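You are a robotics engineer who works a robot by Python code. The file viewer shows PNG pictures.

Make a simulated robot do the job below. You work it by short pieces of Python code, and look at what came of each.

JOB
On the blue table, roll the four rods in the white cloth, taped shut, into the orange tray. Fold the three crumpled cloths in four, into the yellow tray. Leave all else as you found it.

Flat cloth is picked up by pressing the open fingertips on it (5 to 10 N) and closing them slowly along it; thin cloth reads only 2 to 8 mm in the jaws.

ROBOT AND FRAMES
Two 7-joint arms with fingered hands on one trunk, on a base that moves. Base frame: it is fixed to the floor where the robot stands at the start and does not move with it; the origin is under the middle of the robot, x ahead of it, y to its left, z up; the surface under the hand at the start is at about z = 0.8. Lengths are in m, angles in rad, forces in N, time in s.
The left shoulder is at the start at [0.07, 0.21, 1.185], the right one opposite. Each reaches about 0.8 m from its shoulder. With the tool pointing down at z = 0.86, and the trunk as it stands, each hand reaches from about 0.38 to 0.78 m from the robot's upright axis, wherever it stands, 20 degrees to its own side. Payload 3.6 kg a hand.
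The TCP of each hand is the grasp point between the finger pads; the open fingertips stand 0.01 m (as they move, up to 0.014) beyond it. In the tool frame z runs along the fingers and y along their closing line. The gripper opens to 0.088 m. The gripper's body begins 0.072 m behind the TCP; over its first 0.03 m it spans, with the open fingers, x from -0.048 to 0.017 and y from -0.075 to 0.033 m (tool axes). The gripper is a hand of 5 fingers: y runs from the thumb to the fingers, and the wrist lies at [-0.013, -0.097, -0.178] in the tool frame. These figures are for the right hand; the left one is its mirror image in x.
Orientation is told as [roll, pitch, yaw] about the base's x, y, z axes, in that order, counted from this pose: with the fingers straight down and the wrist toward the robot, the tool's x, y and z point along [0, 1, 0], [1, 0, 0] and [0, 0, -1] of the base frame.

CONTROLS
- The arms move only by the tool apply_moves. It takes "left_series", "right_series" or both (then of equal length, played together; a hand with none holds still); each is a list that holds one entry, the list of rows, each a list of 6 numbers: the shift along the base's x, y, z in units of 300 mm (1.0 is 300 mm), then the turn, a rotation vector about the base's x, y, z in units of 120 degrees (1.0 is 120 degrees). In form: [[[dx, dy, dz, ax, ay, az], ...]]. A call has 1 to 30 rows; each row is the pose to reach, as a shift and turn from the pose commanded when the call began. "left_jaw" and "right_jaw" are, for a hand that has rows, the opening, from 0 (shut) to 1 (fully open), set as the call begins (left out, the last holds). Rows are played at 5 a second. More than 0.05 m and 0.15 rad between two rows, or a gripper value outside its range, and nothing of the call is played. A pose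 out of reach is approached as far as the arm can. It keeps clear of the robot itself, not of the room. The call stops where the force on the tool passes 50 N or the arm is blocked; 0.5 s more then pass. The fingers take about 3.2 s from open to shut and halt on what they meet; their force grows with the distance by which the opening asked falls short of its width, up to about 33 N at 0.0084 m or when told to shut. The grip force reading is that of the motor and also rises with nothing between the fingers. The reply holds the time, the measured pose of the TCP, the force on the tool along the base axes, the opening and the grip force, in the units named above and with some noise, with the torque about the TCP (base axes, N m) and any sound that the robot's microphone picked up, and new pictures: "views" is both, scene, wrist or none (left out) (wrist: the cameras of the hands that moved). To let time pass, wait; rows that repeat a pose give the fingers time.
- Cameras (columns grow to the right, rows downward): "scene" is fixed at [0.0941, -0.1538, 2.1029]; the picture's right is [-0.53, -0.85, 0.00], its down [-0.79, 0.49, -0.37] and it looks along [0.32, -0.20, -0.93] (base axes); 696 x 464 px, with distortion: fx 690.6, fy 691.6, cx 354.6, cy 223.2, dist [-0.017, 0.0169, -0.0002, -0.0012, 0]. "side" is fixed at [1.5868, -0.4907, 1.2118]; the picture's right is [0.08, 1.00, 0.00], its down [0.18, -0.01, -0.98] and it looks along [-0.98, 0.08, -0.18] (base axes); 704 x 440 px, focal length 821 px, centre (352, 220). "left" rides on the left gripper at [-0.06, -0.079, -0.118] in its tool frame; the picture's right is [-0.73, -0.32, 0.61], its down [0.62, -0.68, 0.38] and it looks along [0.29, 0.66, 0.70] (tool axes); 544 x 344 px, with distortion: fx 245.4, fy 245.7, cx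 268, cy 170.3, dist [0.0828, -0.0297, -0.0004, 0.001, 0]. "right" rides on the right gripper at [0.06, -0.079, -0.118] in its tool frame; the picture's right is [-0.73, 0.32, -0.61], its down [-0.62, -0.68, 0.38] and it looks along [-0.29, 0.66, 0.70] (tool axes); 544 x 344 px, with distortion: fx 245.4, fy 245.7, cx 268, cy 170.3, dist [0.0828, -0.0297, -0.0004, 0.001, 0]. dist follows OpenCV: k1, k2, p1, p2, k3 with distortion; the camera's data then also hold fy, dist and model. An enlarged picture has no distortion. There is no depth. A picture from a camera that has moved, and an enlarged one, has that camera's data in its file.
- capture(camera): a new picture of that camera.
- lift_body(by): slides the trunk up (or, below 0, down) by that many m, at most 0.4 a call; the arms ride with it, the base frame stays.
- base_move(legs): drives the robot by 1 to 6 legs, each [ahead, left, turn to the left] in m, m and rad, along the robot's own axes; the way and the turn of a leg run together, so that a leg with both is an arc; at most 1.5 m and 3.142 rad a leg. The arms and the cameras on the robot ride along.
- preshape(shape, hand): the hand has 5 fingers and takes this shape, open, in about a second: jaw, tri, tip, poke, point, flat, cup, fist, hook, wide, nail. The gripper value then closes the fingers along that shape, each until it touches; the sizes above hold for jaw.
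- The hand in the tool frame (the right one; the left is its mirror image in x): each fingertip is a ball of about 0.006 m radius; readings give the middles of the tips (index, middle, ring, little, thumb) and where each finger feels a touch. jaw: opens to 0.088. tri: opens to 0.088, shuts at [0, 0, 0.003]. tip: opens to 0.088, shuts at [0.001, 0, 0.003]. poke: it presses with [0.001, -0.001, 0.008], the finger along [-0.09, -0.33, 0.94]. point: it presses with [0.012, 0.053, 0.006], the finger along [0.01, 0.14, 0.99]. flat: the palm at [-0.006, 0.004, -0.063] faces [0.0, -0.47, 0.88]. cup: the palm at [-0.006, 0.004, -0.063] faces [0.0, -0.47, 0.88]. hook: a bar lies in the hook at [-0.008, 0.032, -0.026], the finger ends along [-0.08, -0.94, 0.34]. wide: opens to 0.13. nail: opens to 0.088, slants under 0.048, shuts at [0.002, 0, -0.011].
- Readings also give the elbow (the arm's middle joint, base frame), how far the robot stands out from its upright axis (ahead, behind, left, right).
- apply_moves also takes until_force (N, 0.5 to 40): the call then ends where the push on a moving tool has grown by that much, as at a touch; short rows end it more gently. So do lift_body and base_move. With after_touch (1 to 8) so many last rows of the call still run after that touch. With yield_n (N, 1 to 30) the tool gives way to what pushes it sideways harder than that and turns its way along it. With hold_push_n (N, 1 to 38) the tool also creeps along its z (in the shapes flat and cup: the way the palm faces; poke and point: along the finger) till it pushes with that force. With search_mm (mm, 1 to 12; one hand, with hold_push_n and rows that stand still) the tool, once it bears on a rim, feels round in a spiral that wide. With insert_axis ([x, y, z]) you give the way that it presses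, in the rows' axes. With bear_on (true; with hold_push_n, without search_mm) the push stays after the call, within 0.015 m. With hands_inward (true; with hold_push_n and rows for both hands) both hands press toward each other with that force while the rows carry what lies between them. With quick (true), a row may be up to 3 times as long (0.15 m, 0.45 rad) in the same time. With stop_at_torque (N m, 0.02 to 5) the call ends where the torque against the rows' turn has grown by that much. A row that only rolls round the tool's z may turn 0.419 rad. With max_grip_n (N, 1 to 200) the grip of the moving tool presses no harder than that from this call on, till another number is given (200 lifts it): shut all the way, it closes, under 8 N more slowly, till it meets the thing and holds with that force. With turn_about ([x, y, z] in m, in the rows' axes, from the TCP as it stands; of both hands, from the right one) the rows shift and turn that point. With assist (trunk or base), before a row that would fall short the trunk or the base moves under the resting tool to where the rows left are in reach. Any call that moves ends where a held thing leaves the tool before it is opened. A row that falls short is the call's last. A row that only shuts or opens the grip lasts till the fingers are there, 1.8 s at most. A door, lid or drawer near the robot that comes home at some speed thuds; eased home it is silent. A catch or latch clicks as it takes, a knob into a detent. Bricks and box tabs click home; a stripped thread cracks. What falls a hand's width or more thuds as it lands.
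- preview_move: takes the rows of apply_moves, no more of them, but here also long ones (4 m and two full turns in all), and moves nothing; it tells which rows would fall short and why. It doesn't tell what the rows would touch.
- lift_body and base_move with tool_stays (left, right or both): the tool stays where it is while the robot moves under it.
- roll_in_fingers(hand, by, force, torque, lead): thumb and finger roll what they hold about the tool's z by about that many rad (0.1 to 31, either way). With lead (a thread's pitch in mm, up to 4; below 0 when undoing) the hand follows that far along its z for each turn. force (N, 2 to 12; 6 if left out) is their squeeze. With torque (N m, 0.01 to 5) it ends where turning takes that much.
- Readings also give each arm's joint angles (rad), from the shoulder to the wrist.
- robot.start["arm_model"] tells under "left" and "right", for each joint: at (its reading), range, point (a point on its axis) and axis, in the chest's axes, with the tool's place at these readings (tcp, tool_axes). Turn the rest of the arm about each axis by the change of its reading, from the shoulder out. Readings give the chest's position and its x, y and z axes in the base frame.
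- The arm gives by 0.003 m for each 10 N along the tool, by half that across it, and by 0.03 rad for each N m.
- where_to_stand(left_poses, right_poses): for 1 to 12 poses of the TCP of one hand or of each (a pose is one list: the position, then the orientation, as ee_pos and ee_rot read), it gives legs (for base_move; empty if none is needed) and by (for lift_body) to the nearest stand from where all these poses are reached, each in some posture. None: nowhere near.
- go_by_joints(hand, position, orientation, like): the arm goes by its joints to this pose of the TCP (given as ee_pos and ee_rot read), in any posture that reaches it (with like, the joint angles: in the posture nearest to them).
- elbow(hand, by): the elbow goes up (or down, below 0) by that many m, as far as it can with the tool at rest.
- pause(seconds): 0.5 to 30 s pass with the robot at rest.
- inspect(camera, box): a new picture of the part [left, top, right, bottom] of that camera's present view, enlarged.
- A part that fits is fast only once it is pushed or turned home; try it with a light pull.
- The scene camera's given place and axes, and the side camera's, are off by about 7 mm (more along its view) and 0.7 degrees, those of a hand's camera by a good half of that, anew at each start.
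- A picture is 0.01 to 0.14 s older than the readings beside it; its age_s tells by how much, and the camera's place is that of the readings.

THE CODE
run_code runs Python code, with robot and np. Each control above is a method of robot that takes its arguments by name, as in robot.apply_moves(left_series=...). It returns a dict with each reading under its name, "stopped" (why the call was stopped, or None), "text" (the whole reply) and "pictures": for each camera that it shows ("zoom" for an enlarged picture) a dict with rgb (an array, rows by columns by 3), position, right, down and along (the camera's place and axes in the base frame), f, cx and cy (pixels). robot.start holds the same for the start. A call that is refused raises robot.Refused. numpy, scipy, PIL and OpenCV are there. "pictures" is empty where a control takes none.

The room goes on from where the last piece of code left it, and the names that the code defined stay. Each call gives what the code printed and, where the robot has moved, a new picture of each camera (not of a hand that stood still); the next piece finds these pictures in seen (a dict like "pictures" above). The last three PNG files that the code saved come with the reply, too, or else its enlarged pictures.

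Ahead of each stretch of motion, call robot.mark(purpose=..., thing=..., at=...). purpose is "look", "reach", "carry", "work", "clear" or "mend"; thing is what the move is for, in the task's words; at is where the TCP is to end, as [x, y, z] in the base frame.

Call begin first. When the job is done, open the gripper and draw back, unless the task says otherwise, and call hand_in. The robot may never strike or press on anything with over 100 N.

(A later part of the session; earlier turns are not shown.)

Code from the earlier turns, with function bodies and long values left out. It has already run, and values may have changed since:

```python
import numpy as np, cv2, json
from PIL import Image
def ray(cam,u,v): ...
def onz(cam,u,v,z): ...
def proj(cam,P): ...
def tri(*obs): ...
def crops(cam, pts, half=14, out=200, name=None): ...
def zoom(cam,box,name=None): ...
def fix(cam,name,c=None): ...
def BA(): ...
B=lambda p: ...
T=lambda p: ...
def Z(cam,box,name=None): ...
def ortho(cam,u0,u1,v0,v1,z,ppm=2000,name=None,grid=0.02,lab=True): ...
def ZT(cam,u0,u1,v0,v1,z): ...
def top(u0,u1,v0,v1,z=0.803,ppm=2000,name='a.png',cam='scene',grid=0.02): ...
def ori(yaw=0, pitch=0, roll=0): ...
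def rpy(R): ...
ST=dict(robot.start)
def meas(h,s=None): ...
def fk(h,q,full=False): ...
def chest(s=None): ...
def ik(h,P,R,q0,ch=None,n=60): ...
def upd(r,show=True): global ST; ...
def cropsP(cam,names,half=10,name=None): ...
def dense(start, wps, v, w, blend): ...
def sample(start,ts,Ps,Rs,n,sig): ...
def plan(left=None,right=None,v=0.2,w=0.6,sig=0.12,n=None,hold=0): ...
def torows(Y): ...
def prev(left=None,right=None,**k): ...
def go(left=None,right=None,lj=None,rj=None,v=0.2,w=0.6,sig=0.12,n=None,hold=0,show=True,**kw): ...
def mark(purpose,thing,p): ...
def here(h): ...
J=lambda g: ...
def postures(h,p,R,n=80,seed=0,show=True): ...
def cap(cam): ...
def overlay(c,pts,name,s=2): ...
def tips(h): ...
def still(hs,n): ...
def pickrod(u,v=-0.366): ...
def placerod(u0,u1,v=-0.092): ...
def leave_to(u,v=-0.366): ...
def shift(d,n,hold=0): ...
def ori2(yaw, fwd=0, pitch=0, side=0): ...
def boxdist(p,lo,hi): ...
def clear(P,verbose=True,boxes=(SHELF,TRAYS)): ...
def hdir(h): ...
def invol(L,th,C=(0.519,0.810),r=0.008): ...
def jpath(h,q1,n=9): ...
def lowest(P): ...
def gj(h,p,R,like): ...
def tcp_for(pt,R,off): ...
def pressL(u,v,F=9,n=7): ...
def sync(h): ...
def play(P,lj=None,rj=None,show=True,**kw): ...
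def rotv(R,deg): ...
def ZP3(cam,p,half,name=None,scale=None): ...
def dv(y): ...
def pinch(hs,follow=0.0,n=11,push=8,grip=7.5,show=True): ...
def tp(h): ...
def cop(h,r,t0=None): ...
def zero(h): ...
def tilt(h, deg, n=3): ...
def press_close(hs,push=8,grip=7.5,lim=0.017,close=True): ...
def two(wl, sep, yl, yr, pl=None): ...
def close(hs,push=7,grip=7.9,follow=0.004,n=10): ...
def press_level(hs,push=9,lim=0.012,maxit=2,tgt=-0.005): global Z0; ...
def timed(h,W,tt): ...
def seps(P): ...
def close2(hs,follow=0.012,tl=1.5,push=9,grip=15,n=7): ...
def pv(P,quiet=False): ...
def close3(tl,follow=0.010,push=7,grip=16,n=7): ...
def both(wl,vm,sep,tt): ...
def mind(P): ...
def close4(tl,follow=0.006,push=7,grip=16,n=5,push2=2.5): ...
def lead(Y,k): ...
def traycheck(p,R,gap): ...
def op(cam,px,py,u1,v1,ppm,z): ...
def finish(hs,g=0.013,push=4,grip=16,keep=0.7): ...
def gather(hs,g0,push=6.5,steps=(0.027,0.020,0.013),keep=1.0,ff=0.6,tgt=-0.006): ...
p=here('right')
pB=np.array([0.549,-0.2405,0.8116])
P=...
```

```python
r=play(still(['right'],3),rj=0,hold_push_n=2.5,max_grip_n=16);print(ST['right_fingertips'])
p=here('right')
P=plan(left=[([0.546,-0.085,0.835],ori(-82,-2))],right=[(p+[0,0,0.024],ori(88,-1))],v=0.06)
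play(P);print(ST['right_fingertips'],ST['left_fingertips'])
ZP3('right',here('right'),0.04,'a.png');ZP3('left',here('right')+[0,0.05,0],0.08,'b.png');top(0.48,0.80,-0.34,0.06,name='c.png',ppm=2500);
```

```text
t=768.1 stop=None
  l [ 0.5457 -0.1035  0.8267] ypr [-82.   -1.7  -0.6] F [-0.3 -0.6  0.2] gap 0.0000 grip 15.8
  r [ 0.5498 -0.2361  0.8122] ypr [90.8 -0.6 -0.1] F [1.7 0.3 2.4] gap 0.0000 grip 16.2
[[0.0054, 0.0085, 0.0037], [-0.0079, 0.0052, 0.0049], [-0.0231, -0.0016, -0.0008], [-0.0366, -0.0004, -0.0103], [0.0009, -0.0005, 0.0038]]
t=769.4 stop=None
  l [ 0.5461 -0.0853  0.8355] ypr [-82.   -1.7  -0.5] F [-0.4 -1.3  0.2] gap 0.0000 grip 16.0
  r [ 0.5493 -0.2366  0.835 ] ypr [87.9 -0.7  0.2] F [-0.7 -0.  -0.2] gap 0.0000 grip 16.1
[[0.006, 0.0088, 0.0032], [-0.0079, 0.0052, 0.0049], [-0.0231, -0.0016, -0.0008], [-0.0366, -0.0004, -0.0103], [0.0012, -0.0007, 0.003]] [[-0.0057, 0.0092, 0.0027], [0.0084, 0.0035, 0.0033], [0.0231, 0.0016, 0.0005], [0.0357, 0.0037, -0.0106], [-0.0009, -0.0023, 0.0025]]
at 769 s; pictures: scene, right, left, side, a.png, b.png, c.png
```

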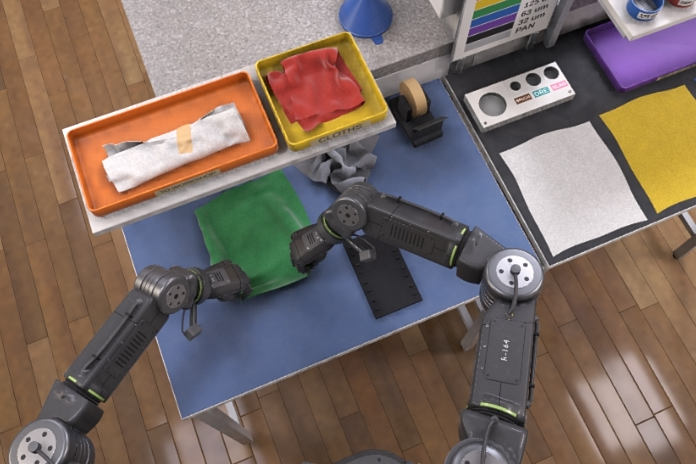

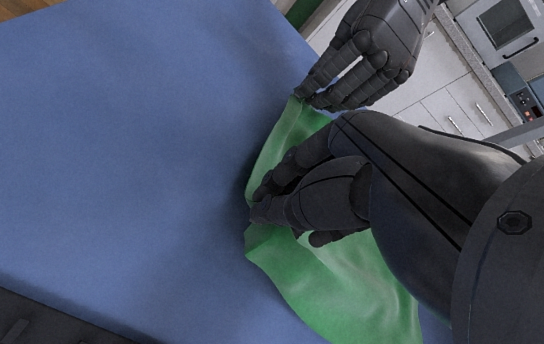

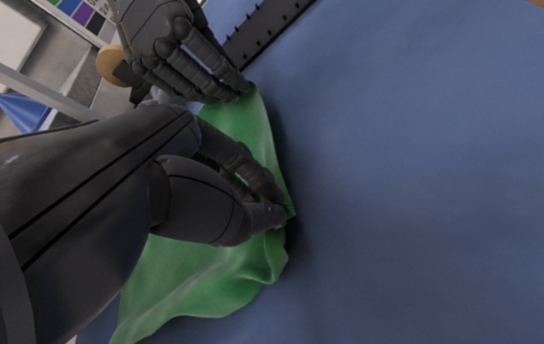

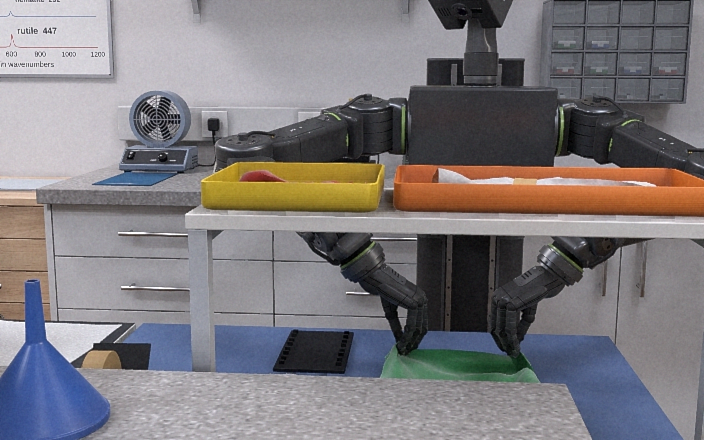

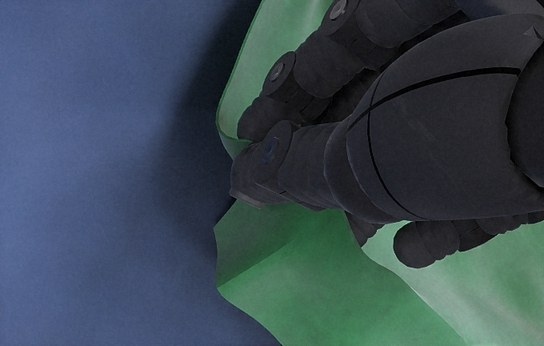

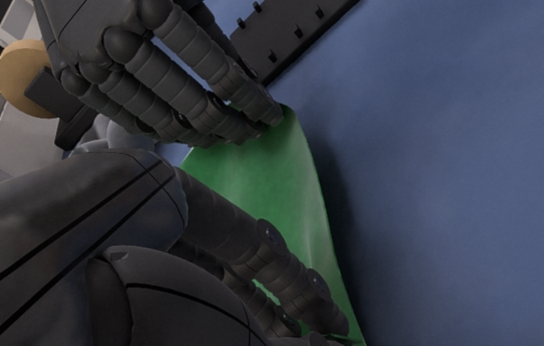

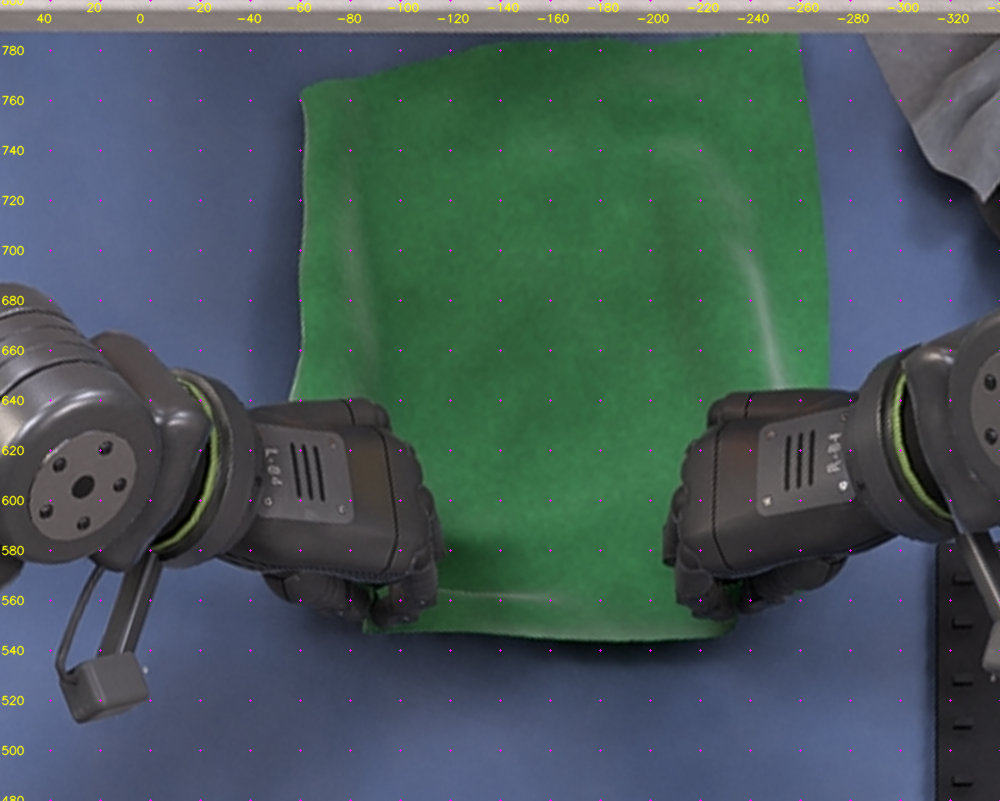

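```python
P=both([(0.51,0.90,84,-2),(0.45,0.99,80,-4),(0.425,1.06,78,-4)],-0.160,0.156,[0.6,0.8,0.6])
Lw=[([0.51,-0.082,0.90],ori(-81,-2)),([0.45,-0.080,0.99],ori(-79,-4)),([0.425,-0.065,1.06],ori(-78,-4)),([0.42,-0.035,1.075],ori(-78,-4))]
Rw=[([0.51,-0.237,0.90],ori(84,-2)),([0.45,-0.236,0.99],ori(80,-4)),([0.425,-0.221,1.058],ori(78,-4)),([0.42,-0.191,1.072],ori(78,-4))]
tt=[0.6,0.8,0.6,0.5]
P=plan(left=timed('left',Lw,tt),right=timed('right',Rw,tt));seps(P)
if pv(P):
    mark('work','green cloth',Rw[-1][0]);play(P)
    ZP3('side',[0.42,-0.125,0.90],0.12,'a.png');ZP3('scene',[0.42,-0.125,0.98],0.12,'b.png')
    cl=cap('left');cr=cap('right')
    Image.fromarray(np.vstack([cl['rgb'],cr['rgb']])).resize((1088,1376),Image.BICUBIC).save('c.png')
```

```text
sep [0.151 0.152 0.154 0.155 0.155 0.155 0.156 0.156 0.156 0.156 0.156 0.156 0.156 0.156 0.156]
['every row is in reach'] 15
left shelf clearance (np.float64(0.071), 0, 0) ik err 0.0002 q [ 1.71  0.86 -1.26  2.05  1.93 -1.18 -0.11] elbow [0.297  0.3252 1.1455]
right shelf clearance (np.float64(0.057), 0, 0) ik err 0.0002 q [ 1.81  0.96 -1.39  2.07  2.03 -1.13 -0.22] elbow [ 0.272 -0.545  1.16 ]
hands apart 0.019 0
left table clearance (np.float64(0.037), 0, 5)
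right table clearance (np.float64(0.036), 0, 5)
t=772.9 stop=None
  l [ 0.4198 -0.0352  1.0754] ypr [-77.9  -3.6  -0.5] F [ 0.  -1.4 -0.6] gap 0.0000 grip 15.9
  r [ 0.4193 -0.1908  1.0721] ypr [77.8 -3.7  0.1] F [-0.3  0.2 -0.3] gap 0.0000 grip 15.8
at 774 s; pictures: scene, right, left, side, a.png, b.png, c.png
```

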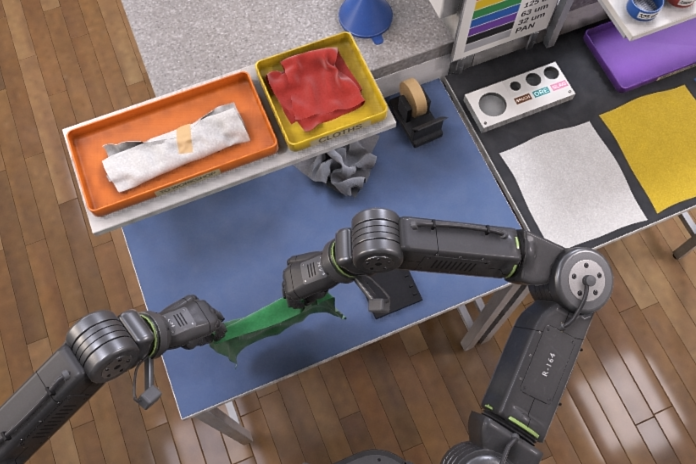

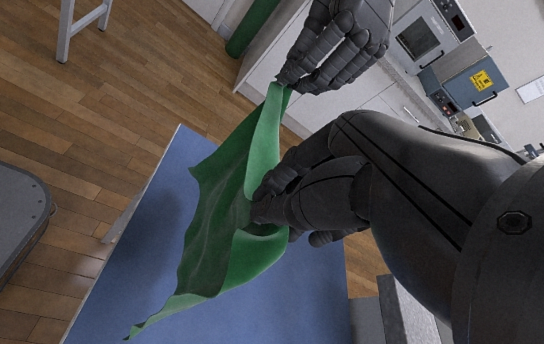

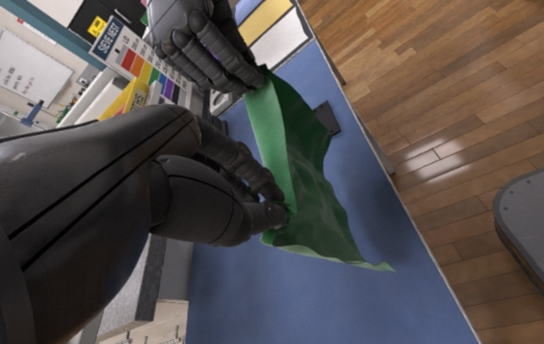

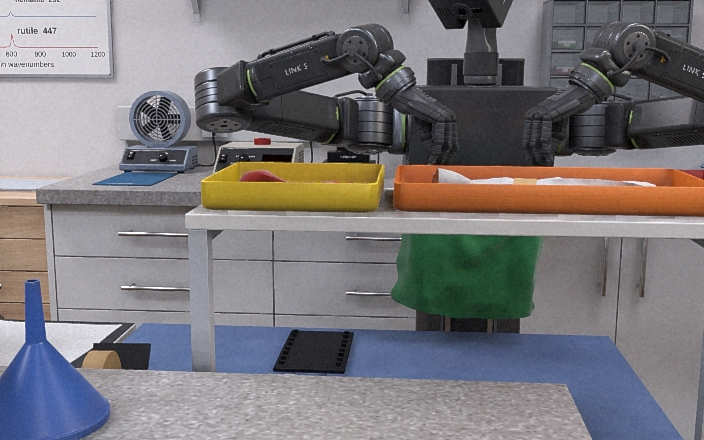

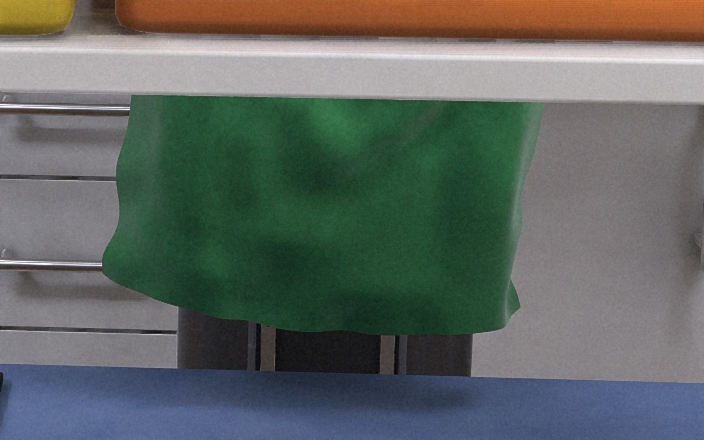

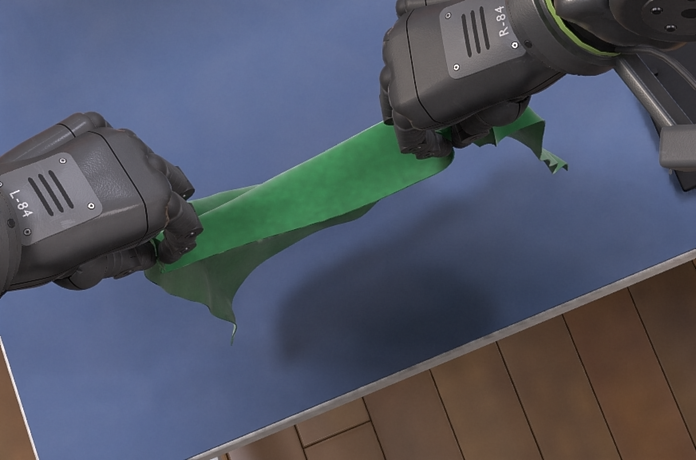

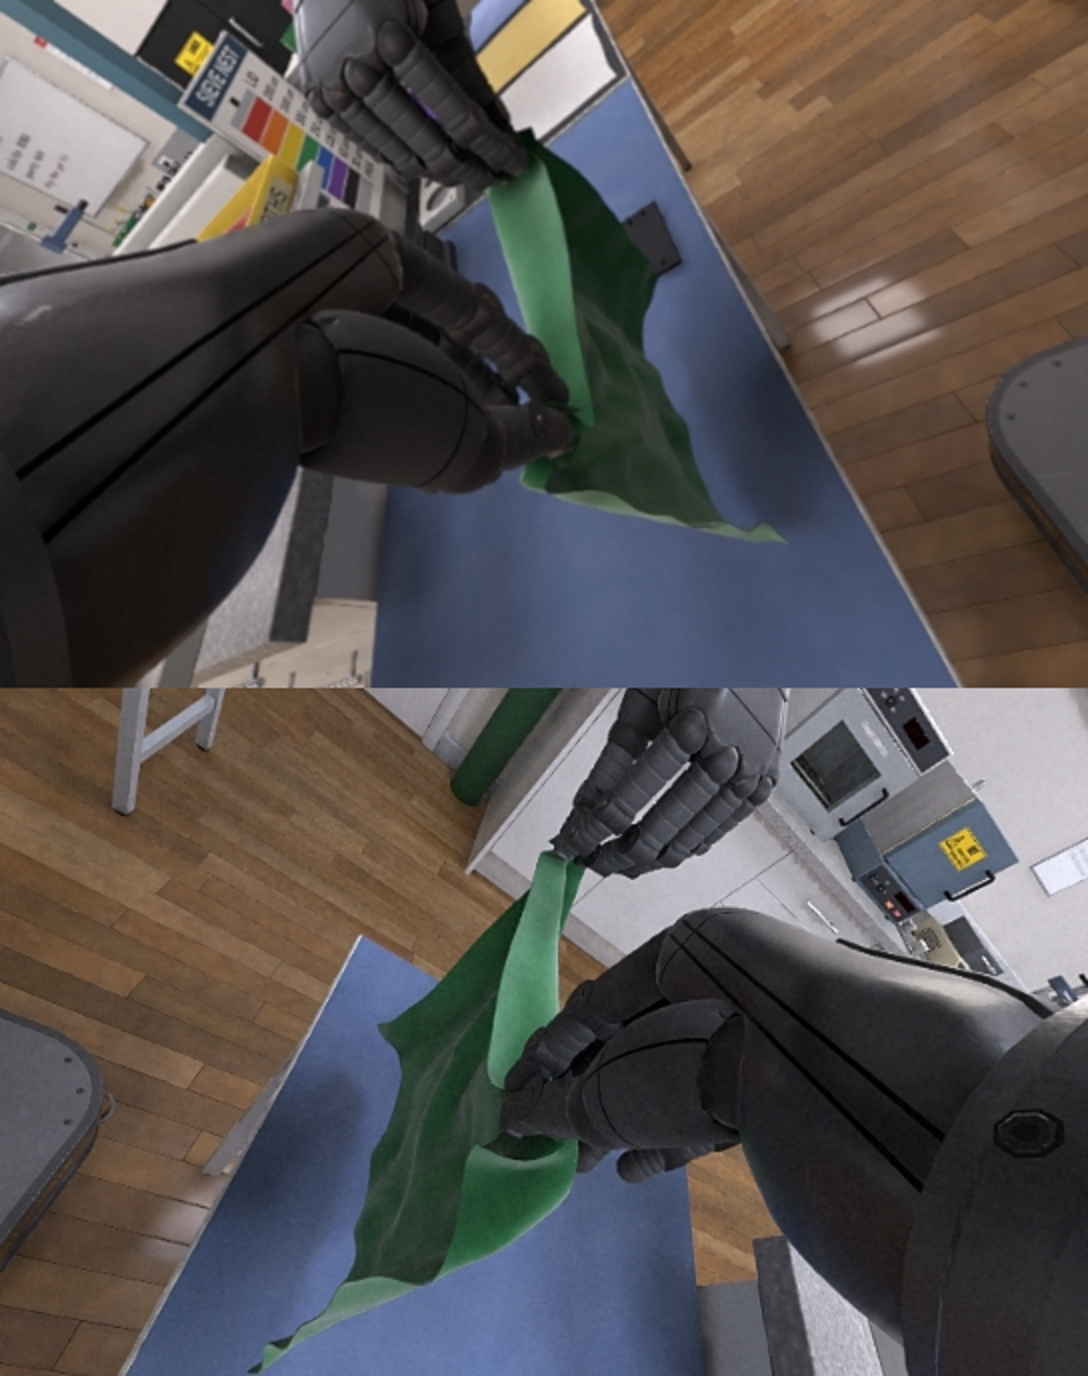

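```python
vl,vr=-0.035,-0.191
wl=[(0.408,1.045,77,0),(0.432,1.003,75,0),(0.515,0.942,71,0),(0.61,0.888,66,3),(0.648,0.882,64,10)]
tt=[.4,.5,.9,1.1,0.6]
Lw=[([u,vl,z],ori2(-y,f,-4)) for u,z,y,f in wl];Rw=[([u-0.002,vr,z-0.003],ori2(y,f,-4)) for u,z,y,f in wl]
P=plan(left=timed('left',Lw,tt),right=timed('right',Rw,tt));seps(P)
if pv(P):
    mark('work','green cloth',Rw[-1][0]);play(P)
    top(0.38,0.70,-0.32,0.08,name='a.png',ppm=2500);ZP3('side',[0.52,-0.125,0.84],0.1,'b.png')
```

```text
sep [0.156 0.156 0.156 0.156 0.156 0.156 0.156 0.156 0.156 0.156 0.156 0.156 0.156 0.156 0.156 0.156 0.156 0.156 0.156 0.156]
['every row is in reach'] 20
left shelf clearance (np.float64(0.025), 19, 0) ik err 0.0001 q [ 1.37  0.55 -1.44  1.31  1.61 -0.77 -0.52] elbow [0.3502 0.2464 1.0547]
right shelf clearance (np.float64(0.027), 19, 0) ik err 0.0001 q [ 1.42  0.62 -1.55  1.33  1.73 -0.71 -0.59] elbow [ 0.3432 -0.4635  1.0695]
hands apart 0.03 0
left table clearance (np.float64(0.084), 18, 5)
right table clearance (np.float64(0.081), 18, 5)
t=779.9 stop=None
  l [ 0.6474 -0.0353  0.8826] ypr [-65.   -8.1   8.3] F [-0.5 -0.6 -1.2] gap 0.0000 grip 16.0
  r [ 0.6458 -0.1909  0.879 ] ypr [64.9 -8.3 -8.7] F [-0.8  1.1 -0.1] gap 0.0000 grip 16.0
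at 780 s; pictures: scene, right, left, side, a.png, b.png
```

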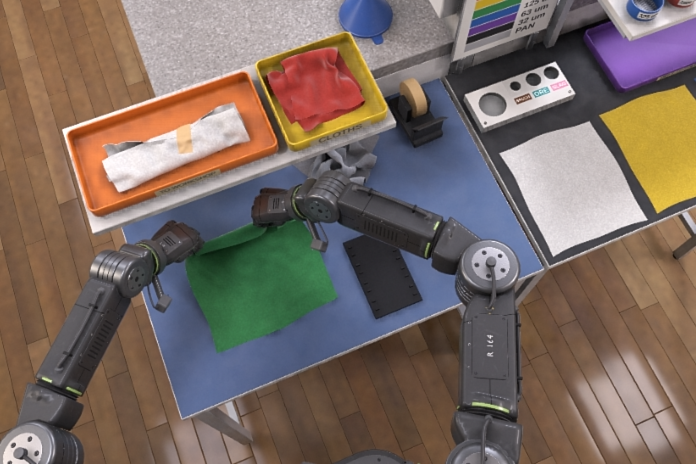

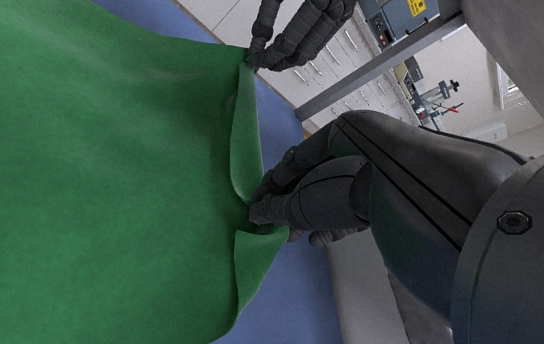

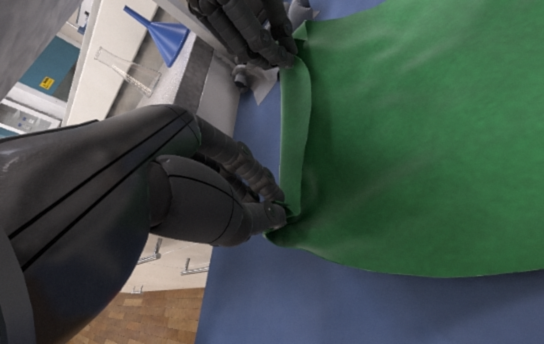

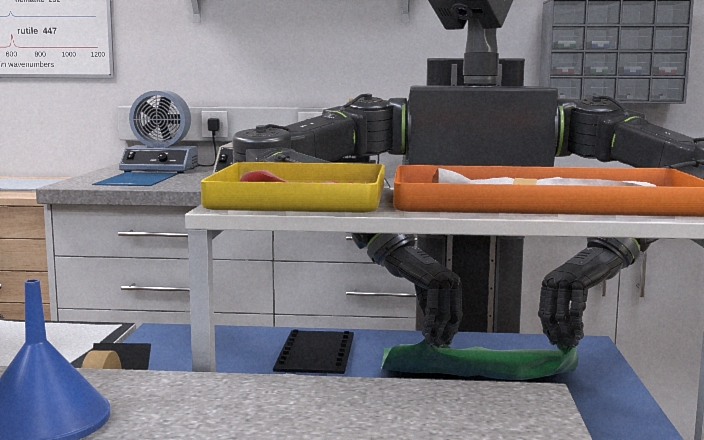

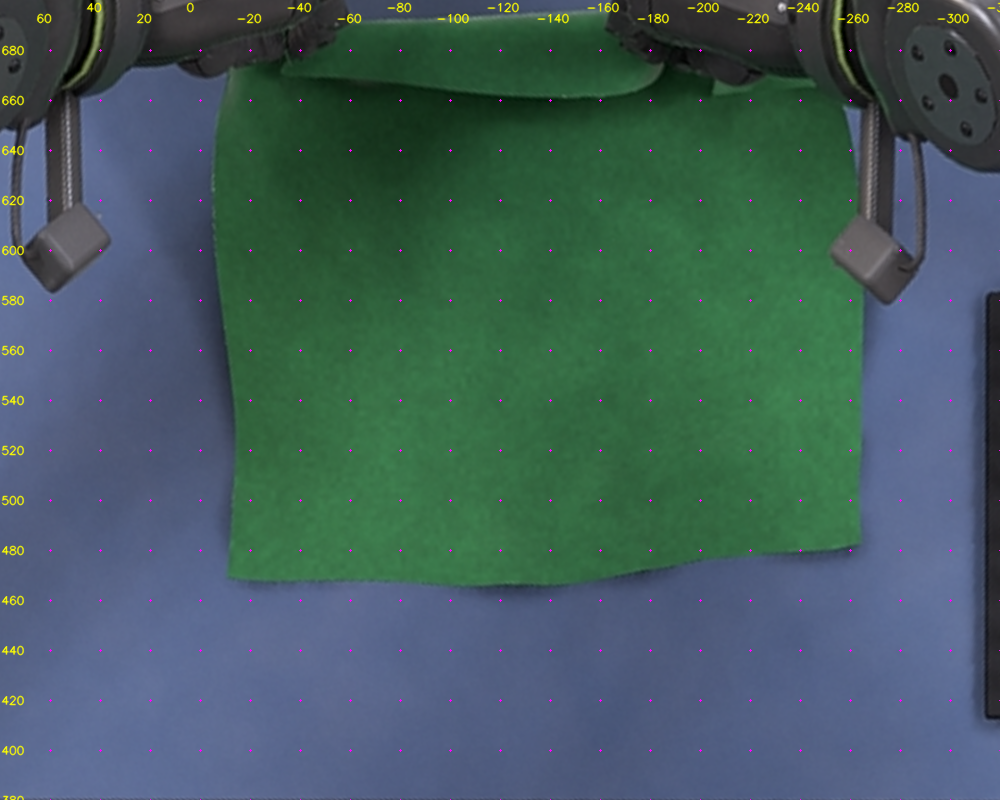

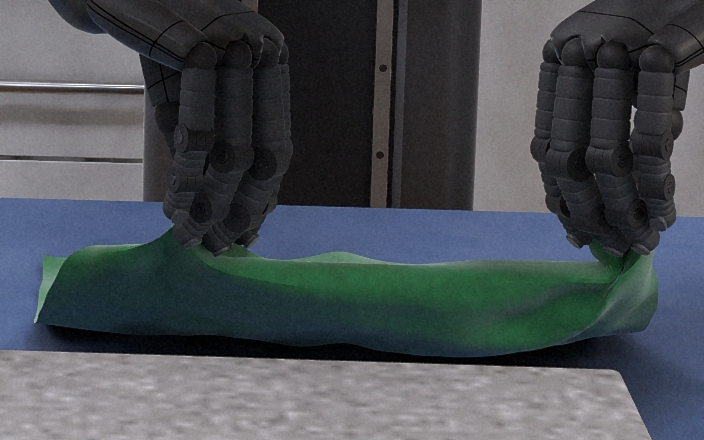

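```python
Lw=[([0.605,-0.031,0.897],ori2(-68,3,-3)),([0.542,-0.024,0.877],ori(-76,-2)),([0.500,-0.020,0.842],ori(-82,-1))]
Rw=[([0.607,-0.188,0.892],ori2(68,3,-3)),([0.549,-0.183,0.873],ori(76,-2)),([0.511,-0.181,0.840],ori(82,-1))]
tt=[0.6,0.6,0.6]
P=plan(left=timed('left',Lw,tt),right=timed('right',Rw,tt));seps(P)
if pv(P):
    mark('work','green cloth',Rw[-1][0]);play(P)
    top(0.38,0.70,-0.32,0.08,name='a.png',ppm=2500);ZP3('side',[0.52,-0.125,0.84],0.1,'b.png')
    cl=cap('left');cr=cap('right')
    Image.fromarray(np.vstack([cl['rgb'],cr['rgb']])).resize((1088,1376),Image.BICUBIC).save('c.png')
```

```text
sep [0.156 0.156 0.157 0.157 0.158 0.158 0.159 0.16  0.161 0.161 0.161]
['every row is in reach'] 11
left shelf clearance (np.float64(0.026), 0, 0) ik err 0.0 q [ 1.3   0.77 -1.48  1.74  1.71 -0.92 -0.59] elbow [0.3111 0.304  1.0434]
right shelf clearance (np.float64(0.028), 0, 0) ik err 0.0001 q [ 1.38  0.76 -1.6   1.69  1.8  -0.86 -0.65] elbow [ 0.3188 -0.4991  1.0609]
hands apart 0.031 10
left table clearance (np.float64(0.038), 10, 5)
right table clearance (np.float64(0.036), 10, 5)
t=782.6 stop=None
  l [ 0.4999 -0.0205  0.8426] ypr [-82.2  -0.9  -0.5] F [ 0.8 -0.6  0.1] gap 0.0000 grip 15.5
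  r [ 0.5106 -0.1815  0.8399] ypr [82.  -0.8  0.2] F [-0.   0.9  0.5] gap 0.0000 grip 16.0
at 783 s; pictures: scene, right, left, side, a.png, b.png, c.png
```

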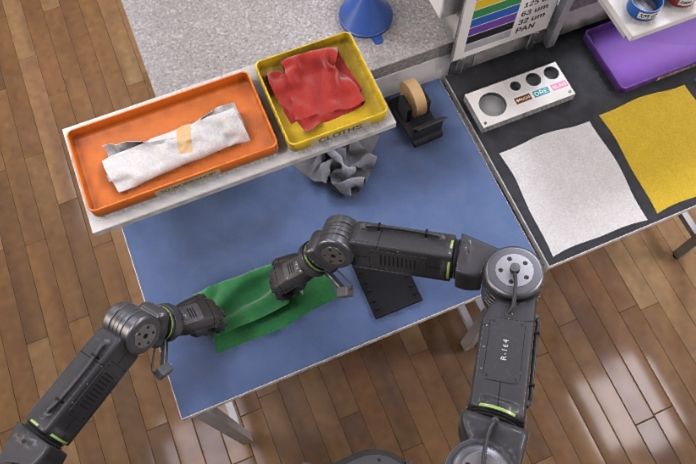

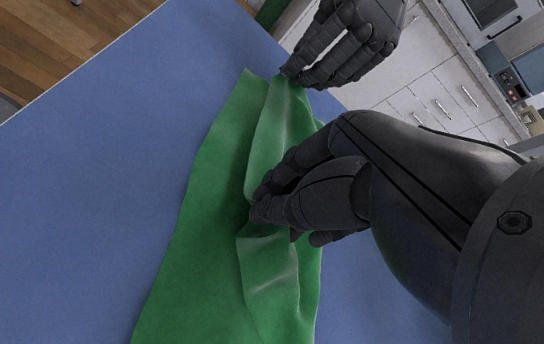

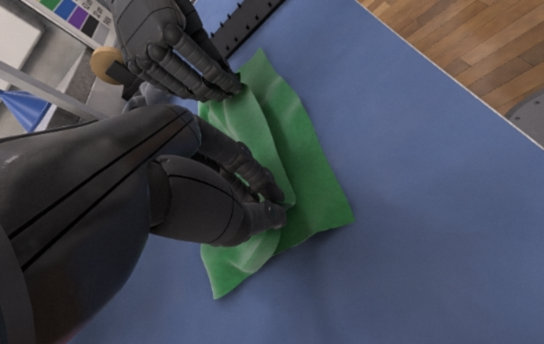

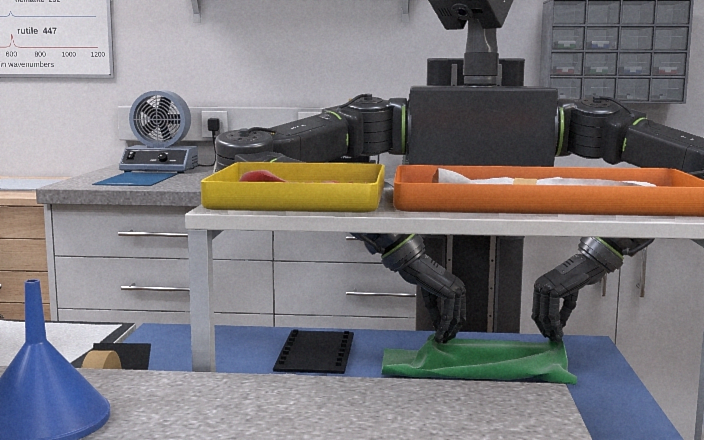

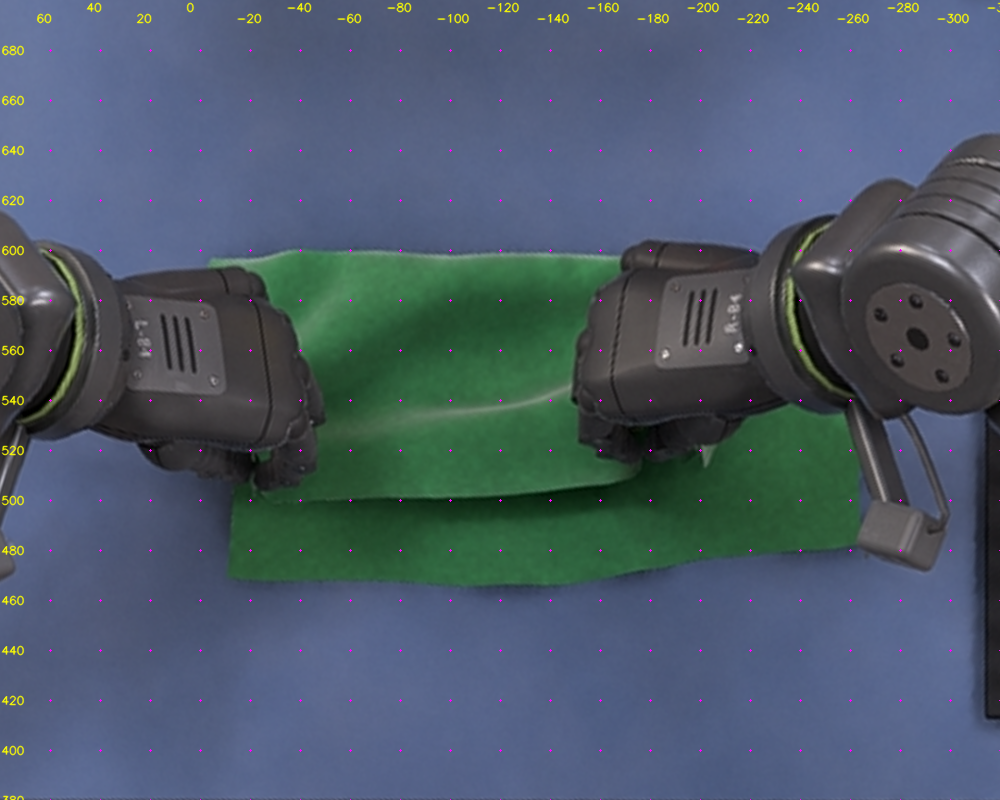

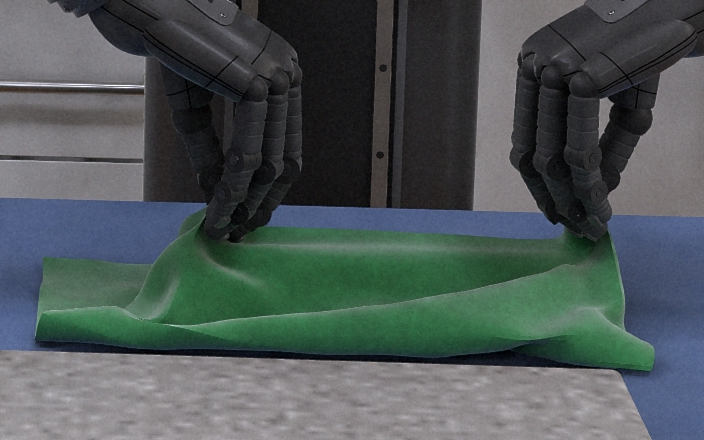

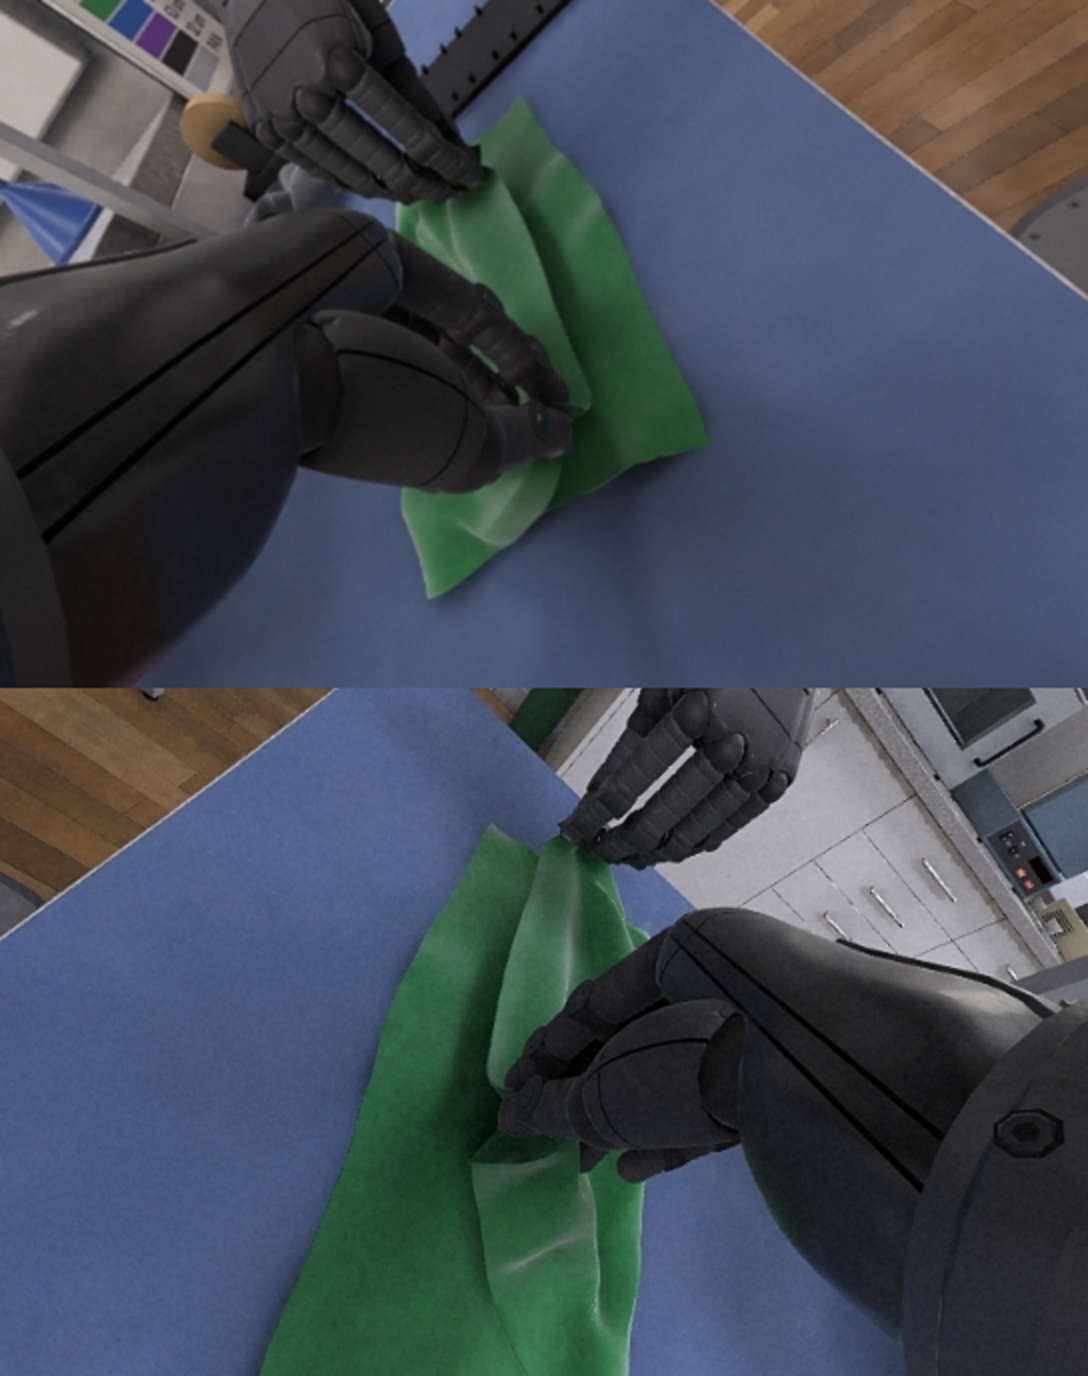

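```python
Lw=[([0.492,-0.018,0.826],ori(-85,-3)),([0.489,-0.017,0.8165],ori(-86,-4))]
Rw=[([0.503,-0.181,0.826],ori(85,-3)),([0.500,-0.181,0.8135],ori(87,-7))]
tt=[0.4,0.4]
P=plan(left=timed('left',Lw,tt),right=timed('right',Rw,tt));seps(P)
if pv(P):
    mark('work','green cloth',Rw[-1][0]);play(P)
    r=play({'right':shift(-hdir('right')*0.024,8)},rj=J(0.052),hold_push_n=2.5);print(tp('right'))
    ZP3('side',[0.52,-0.125,0.84],0.1,'b.png')
    cl=cap('left');cr=cap('right')
    Image.fromarray(np.vstack([cl['rgb'],cr['rgb']])).resize((1088,1376),Image.BICUBIC).save('c.png')
```

```text
sep [0.162 0.162 0.163 0.164 0.164 0.164]
['every row is in reach'] 6
left shelf clearance (np.float64(0.112), 0, 0) ik err 0.0002 q [ 1.21  0.79 -1.46  1.73  1.77 -0.89 -0.75] elbow [0.3008 0.309  1.0258]
right shelf clearance (np.float64(0.102), 0, 0) ik err 0.0002 q [ 1.27  0.78 -1.56  1.66  1.92 -0.82 -0.9 ] elbow [ 0.307  -0.5053  1.0367]
hands apart 0.031 0
left table clearance (np.float64(0.014), 5, 5)
right table clearance (np.float64(0.013), 5, 5)
t=784.2 stop=None
  l [ 0.4893 -0.0169  0.8176] ypr [-86.1  -3.7  -0.4] F [ 0.1 -1.3  0.9] gap 0.0000 grip 16.2
  r [ 0.4997 -0.181   0.8134] ypr [86.8 -7.   0.2] F [-0.6  1.   0.4] gap 0.0000 grip 16.0
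t=786.4 stop=None
  l [ 0.4888 -0.0165  0.8174] ypr [-86.2  -3.7  -0.4] F [-0.1 -1.6  1.1] gap 0.0000 grip 16.3
  r [ 0.4972 -0.2045  0.8143] ypr [86.8 -6.9  0.3] F [0.  2.8 3.8] gap 0.0500 grip 0.0
[[ 0.4938 -0.172   0.8149]
 [ 0.5089 -0.1725  0.8142]
 [ 0.522  -0.1735  0.8183]
 [ 0.5351 -0.1742  0.828 ]
 [ 0.4959 -0.2366  0.8096]]
at 787 s; pictures: scene, right, left, side, b.png, c.png
```

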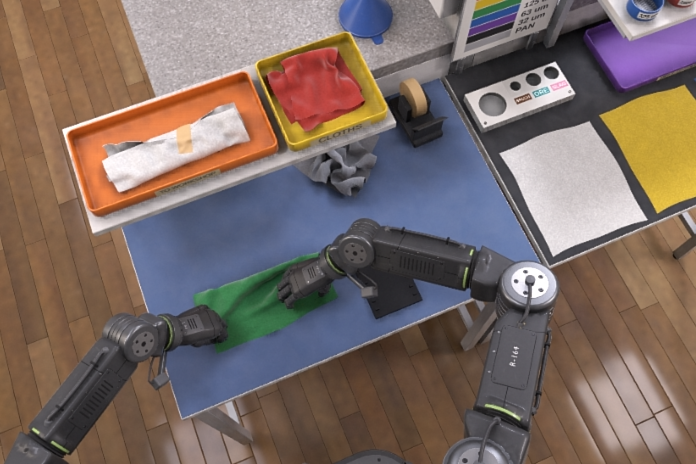

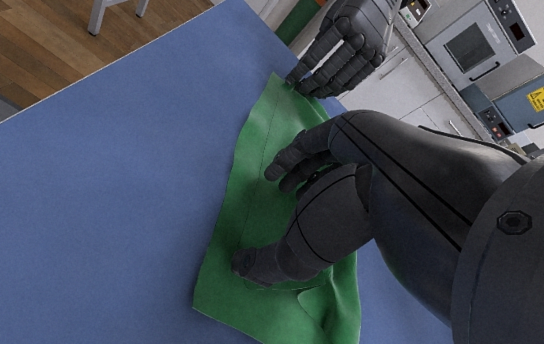

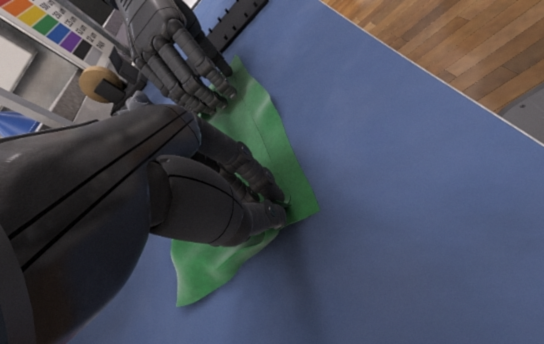

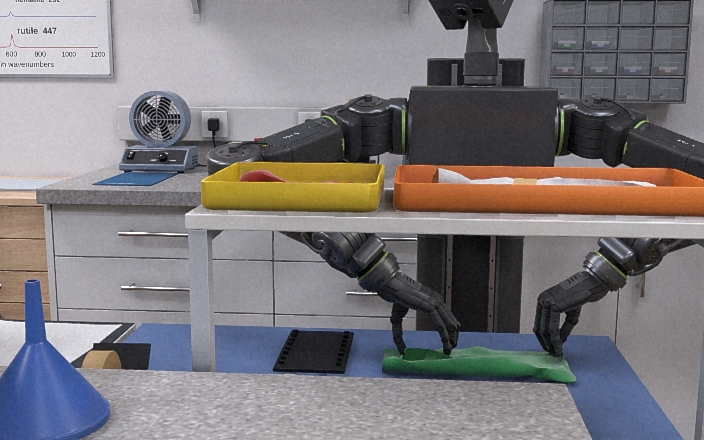

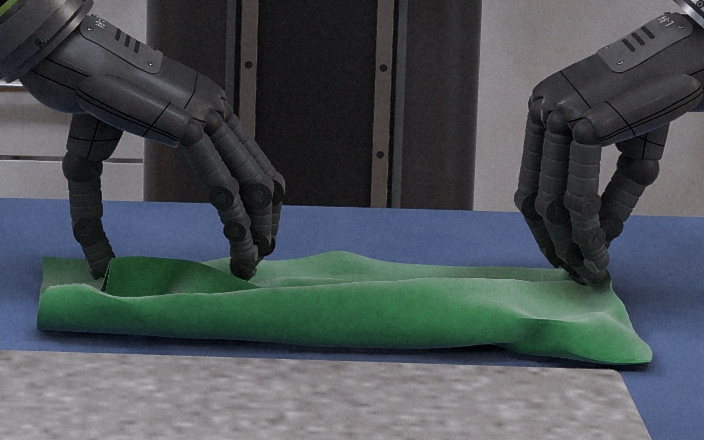

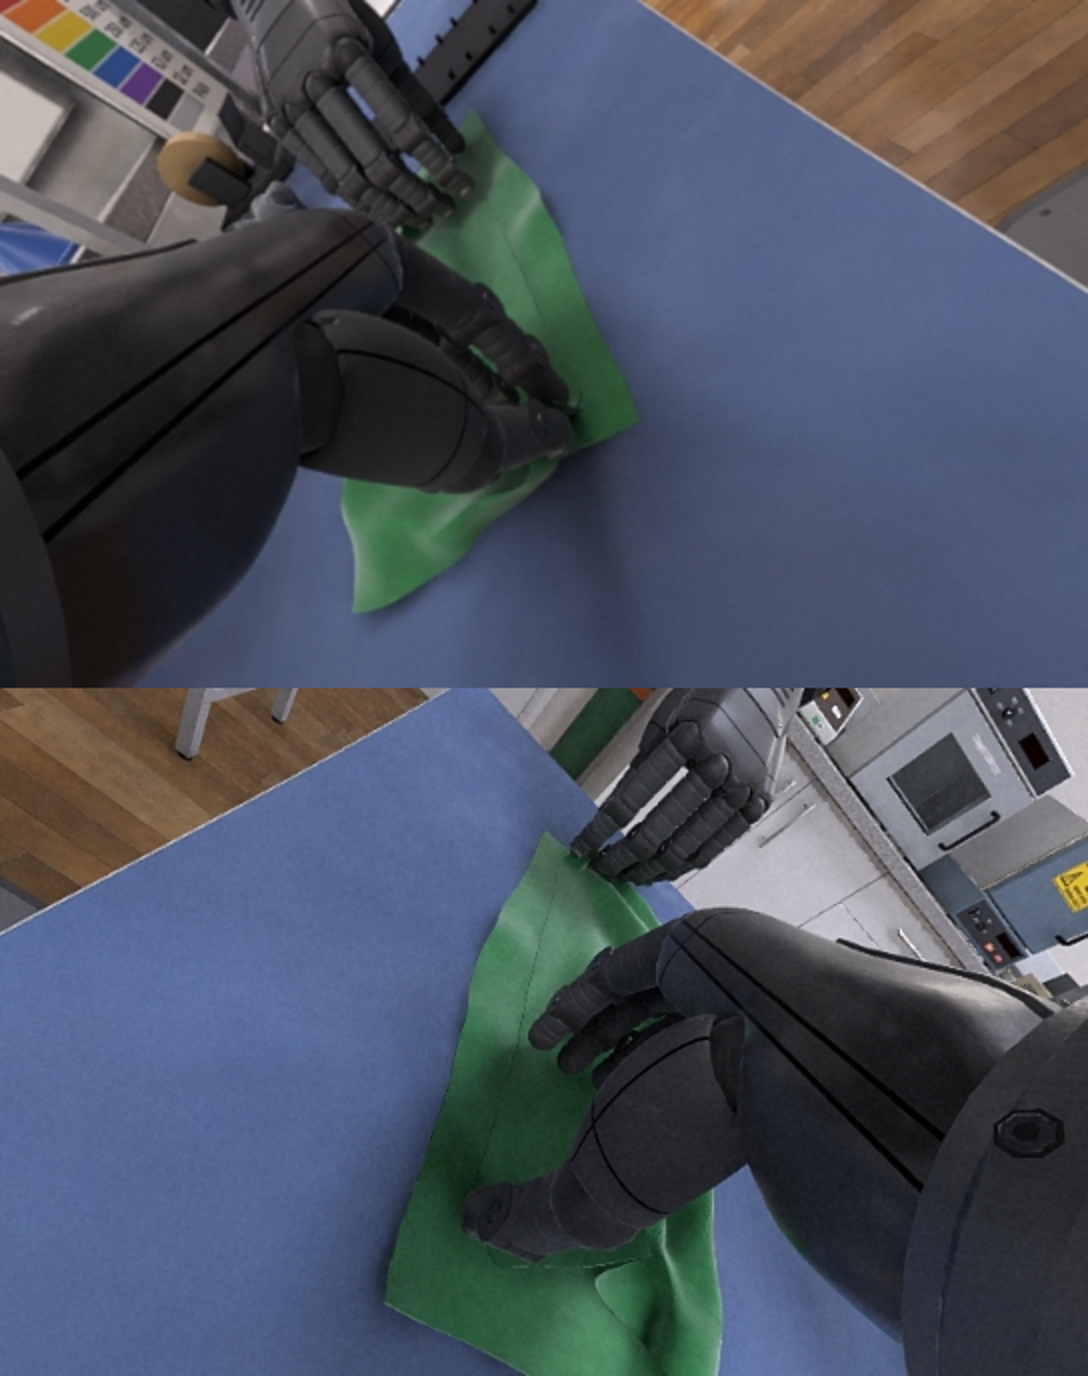

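```python
mark('clear','green cloth',[0.49,0.05,0.875])
play({'left':shift(-hdir('left')*0.012+np.array([0,0,0.001]),4)},lj=J(0.028),show=False)
P=plan(left=[([0.488,-0.002,0.845],ori(-86,-4)),([0.50,0.05,0.875],ori(-88,-2))],right=[([0.497,-0.206,0.845],ori(87,-6)),([0.48,-0.29,0.875],ori(88,-2))],v=0.15)
if pv(P):
    play(P)
    top(0.42,0.64,-0.29,0.03,name='a.png',ppm=3500);ZP3('side',[0.52,-0.125,0.82],0.09,'b.png')
    cl=cap('left');cr=cap('right')
    Image.fromarray(np.vstack([cl['rgb'],cr['rgb']])).resize((1088,1376),Image.BICUBIC).save('c.png')
```

```text
['every row is in reach'] 6
left shelf clearance (np.float64(0.112), 3, 0) ik err 0.0001 q [ 1.32  0.92 -1.41  1.71  1.92 -1.08 -0.89] elbow [0.2817 0.3376 1.0578]
right shelf clearance (np.float64(0.11), 2, 0) ik err 0.0001 q [ 1.36  1.06 -1.48  1.77  2.01 -1.06 -0.98] elbow [ 0.2513 -0.5623  1.0739]
hands apart 0.071 0
left table clearance (np.float64(0.021), 0, 5)
right table clearance (np.float64(0.02), 0, 5)
t=789.7 stop=None
  l [0.4994 0.0497 0.8745] ypr [-88.1  -1.7  -0.4] F [-0.2 -1.2 -0.6] gap 0.0284 grip 0.0
  r [ 0.4803 -0.291   0.875 ] ypr [87.8 -1.8  0.3] F [-0.1  0.7  0.3] gap 0.0519 grip 0.0
at 790 s; pictures: scene, right, left, side, a.png, b.png, c.png
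```

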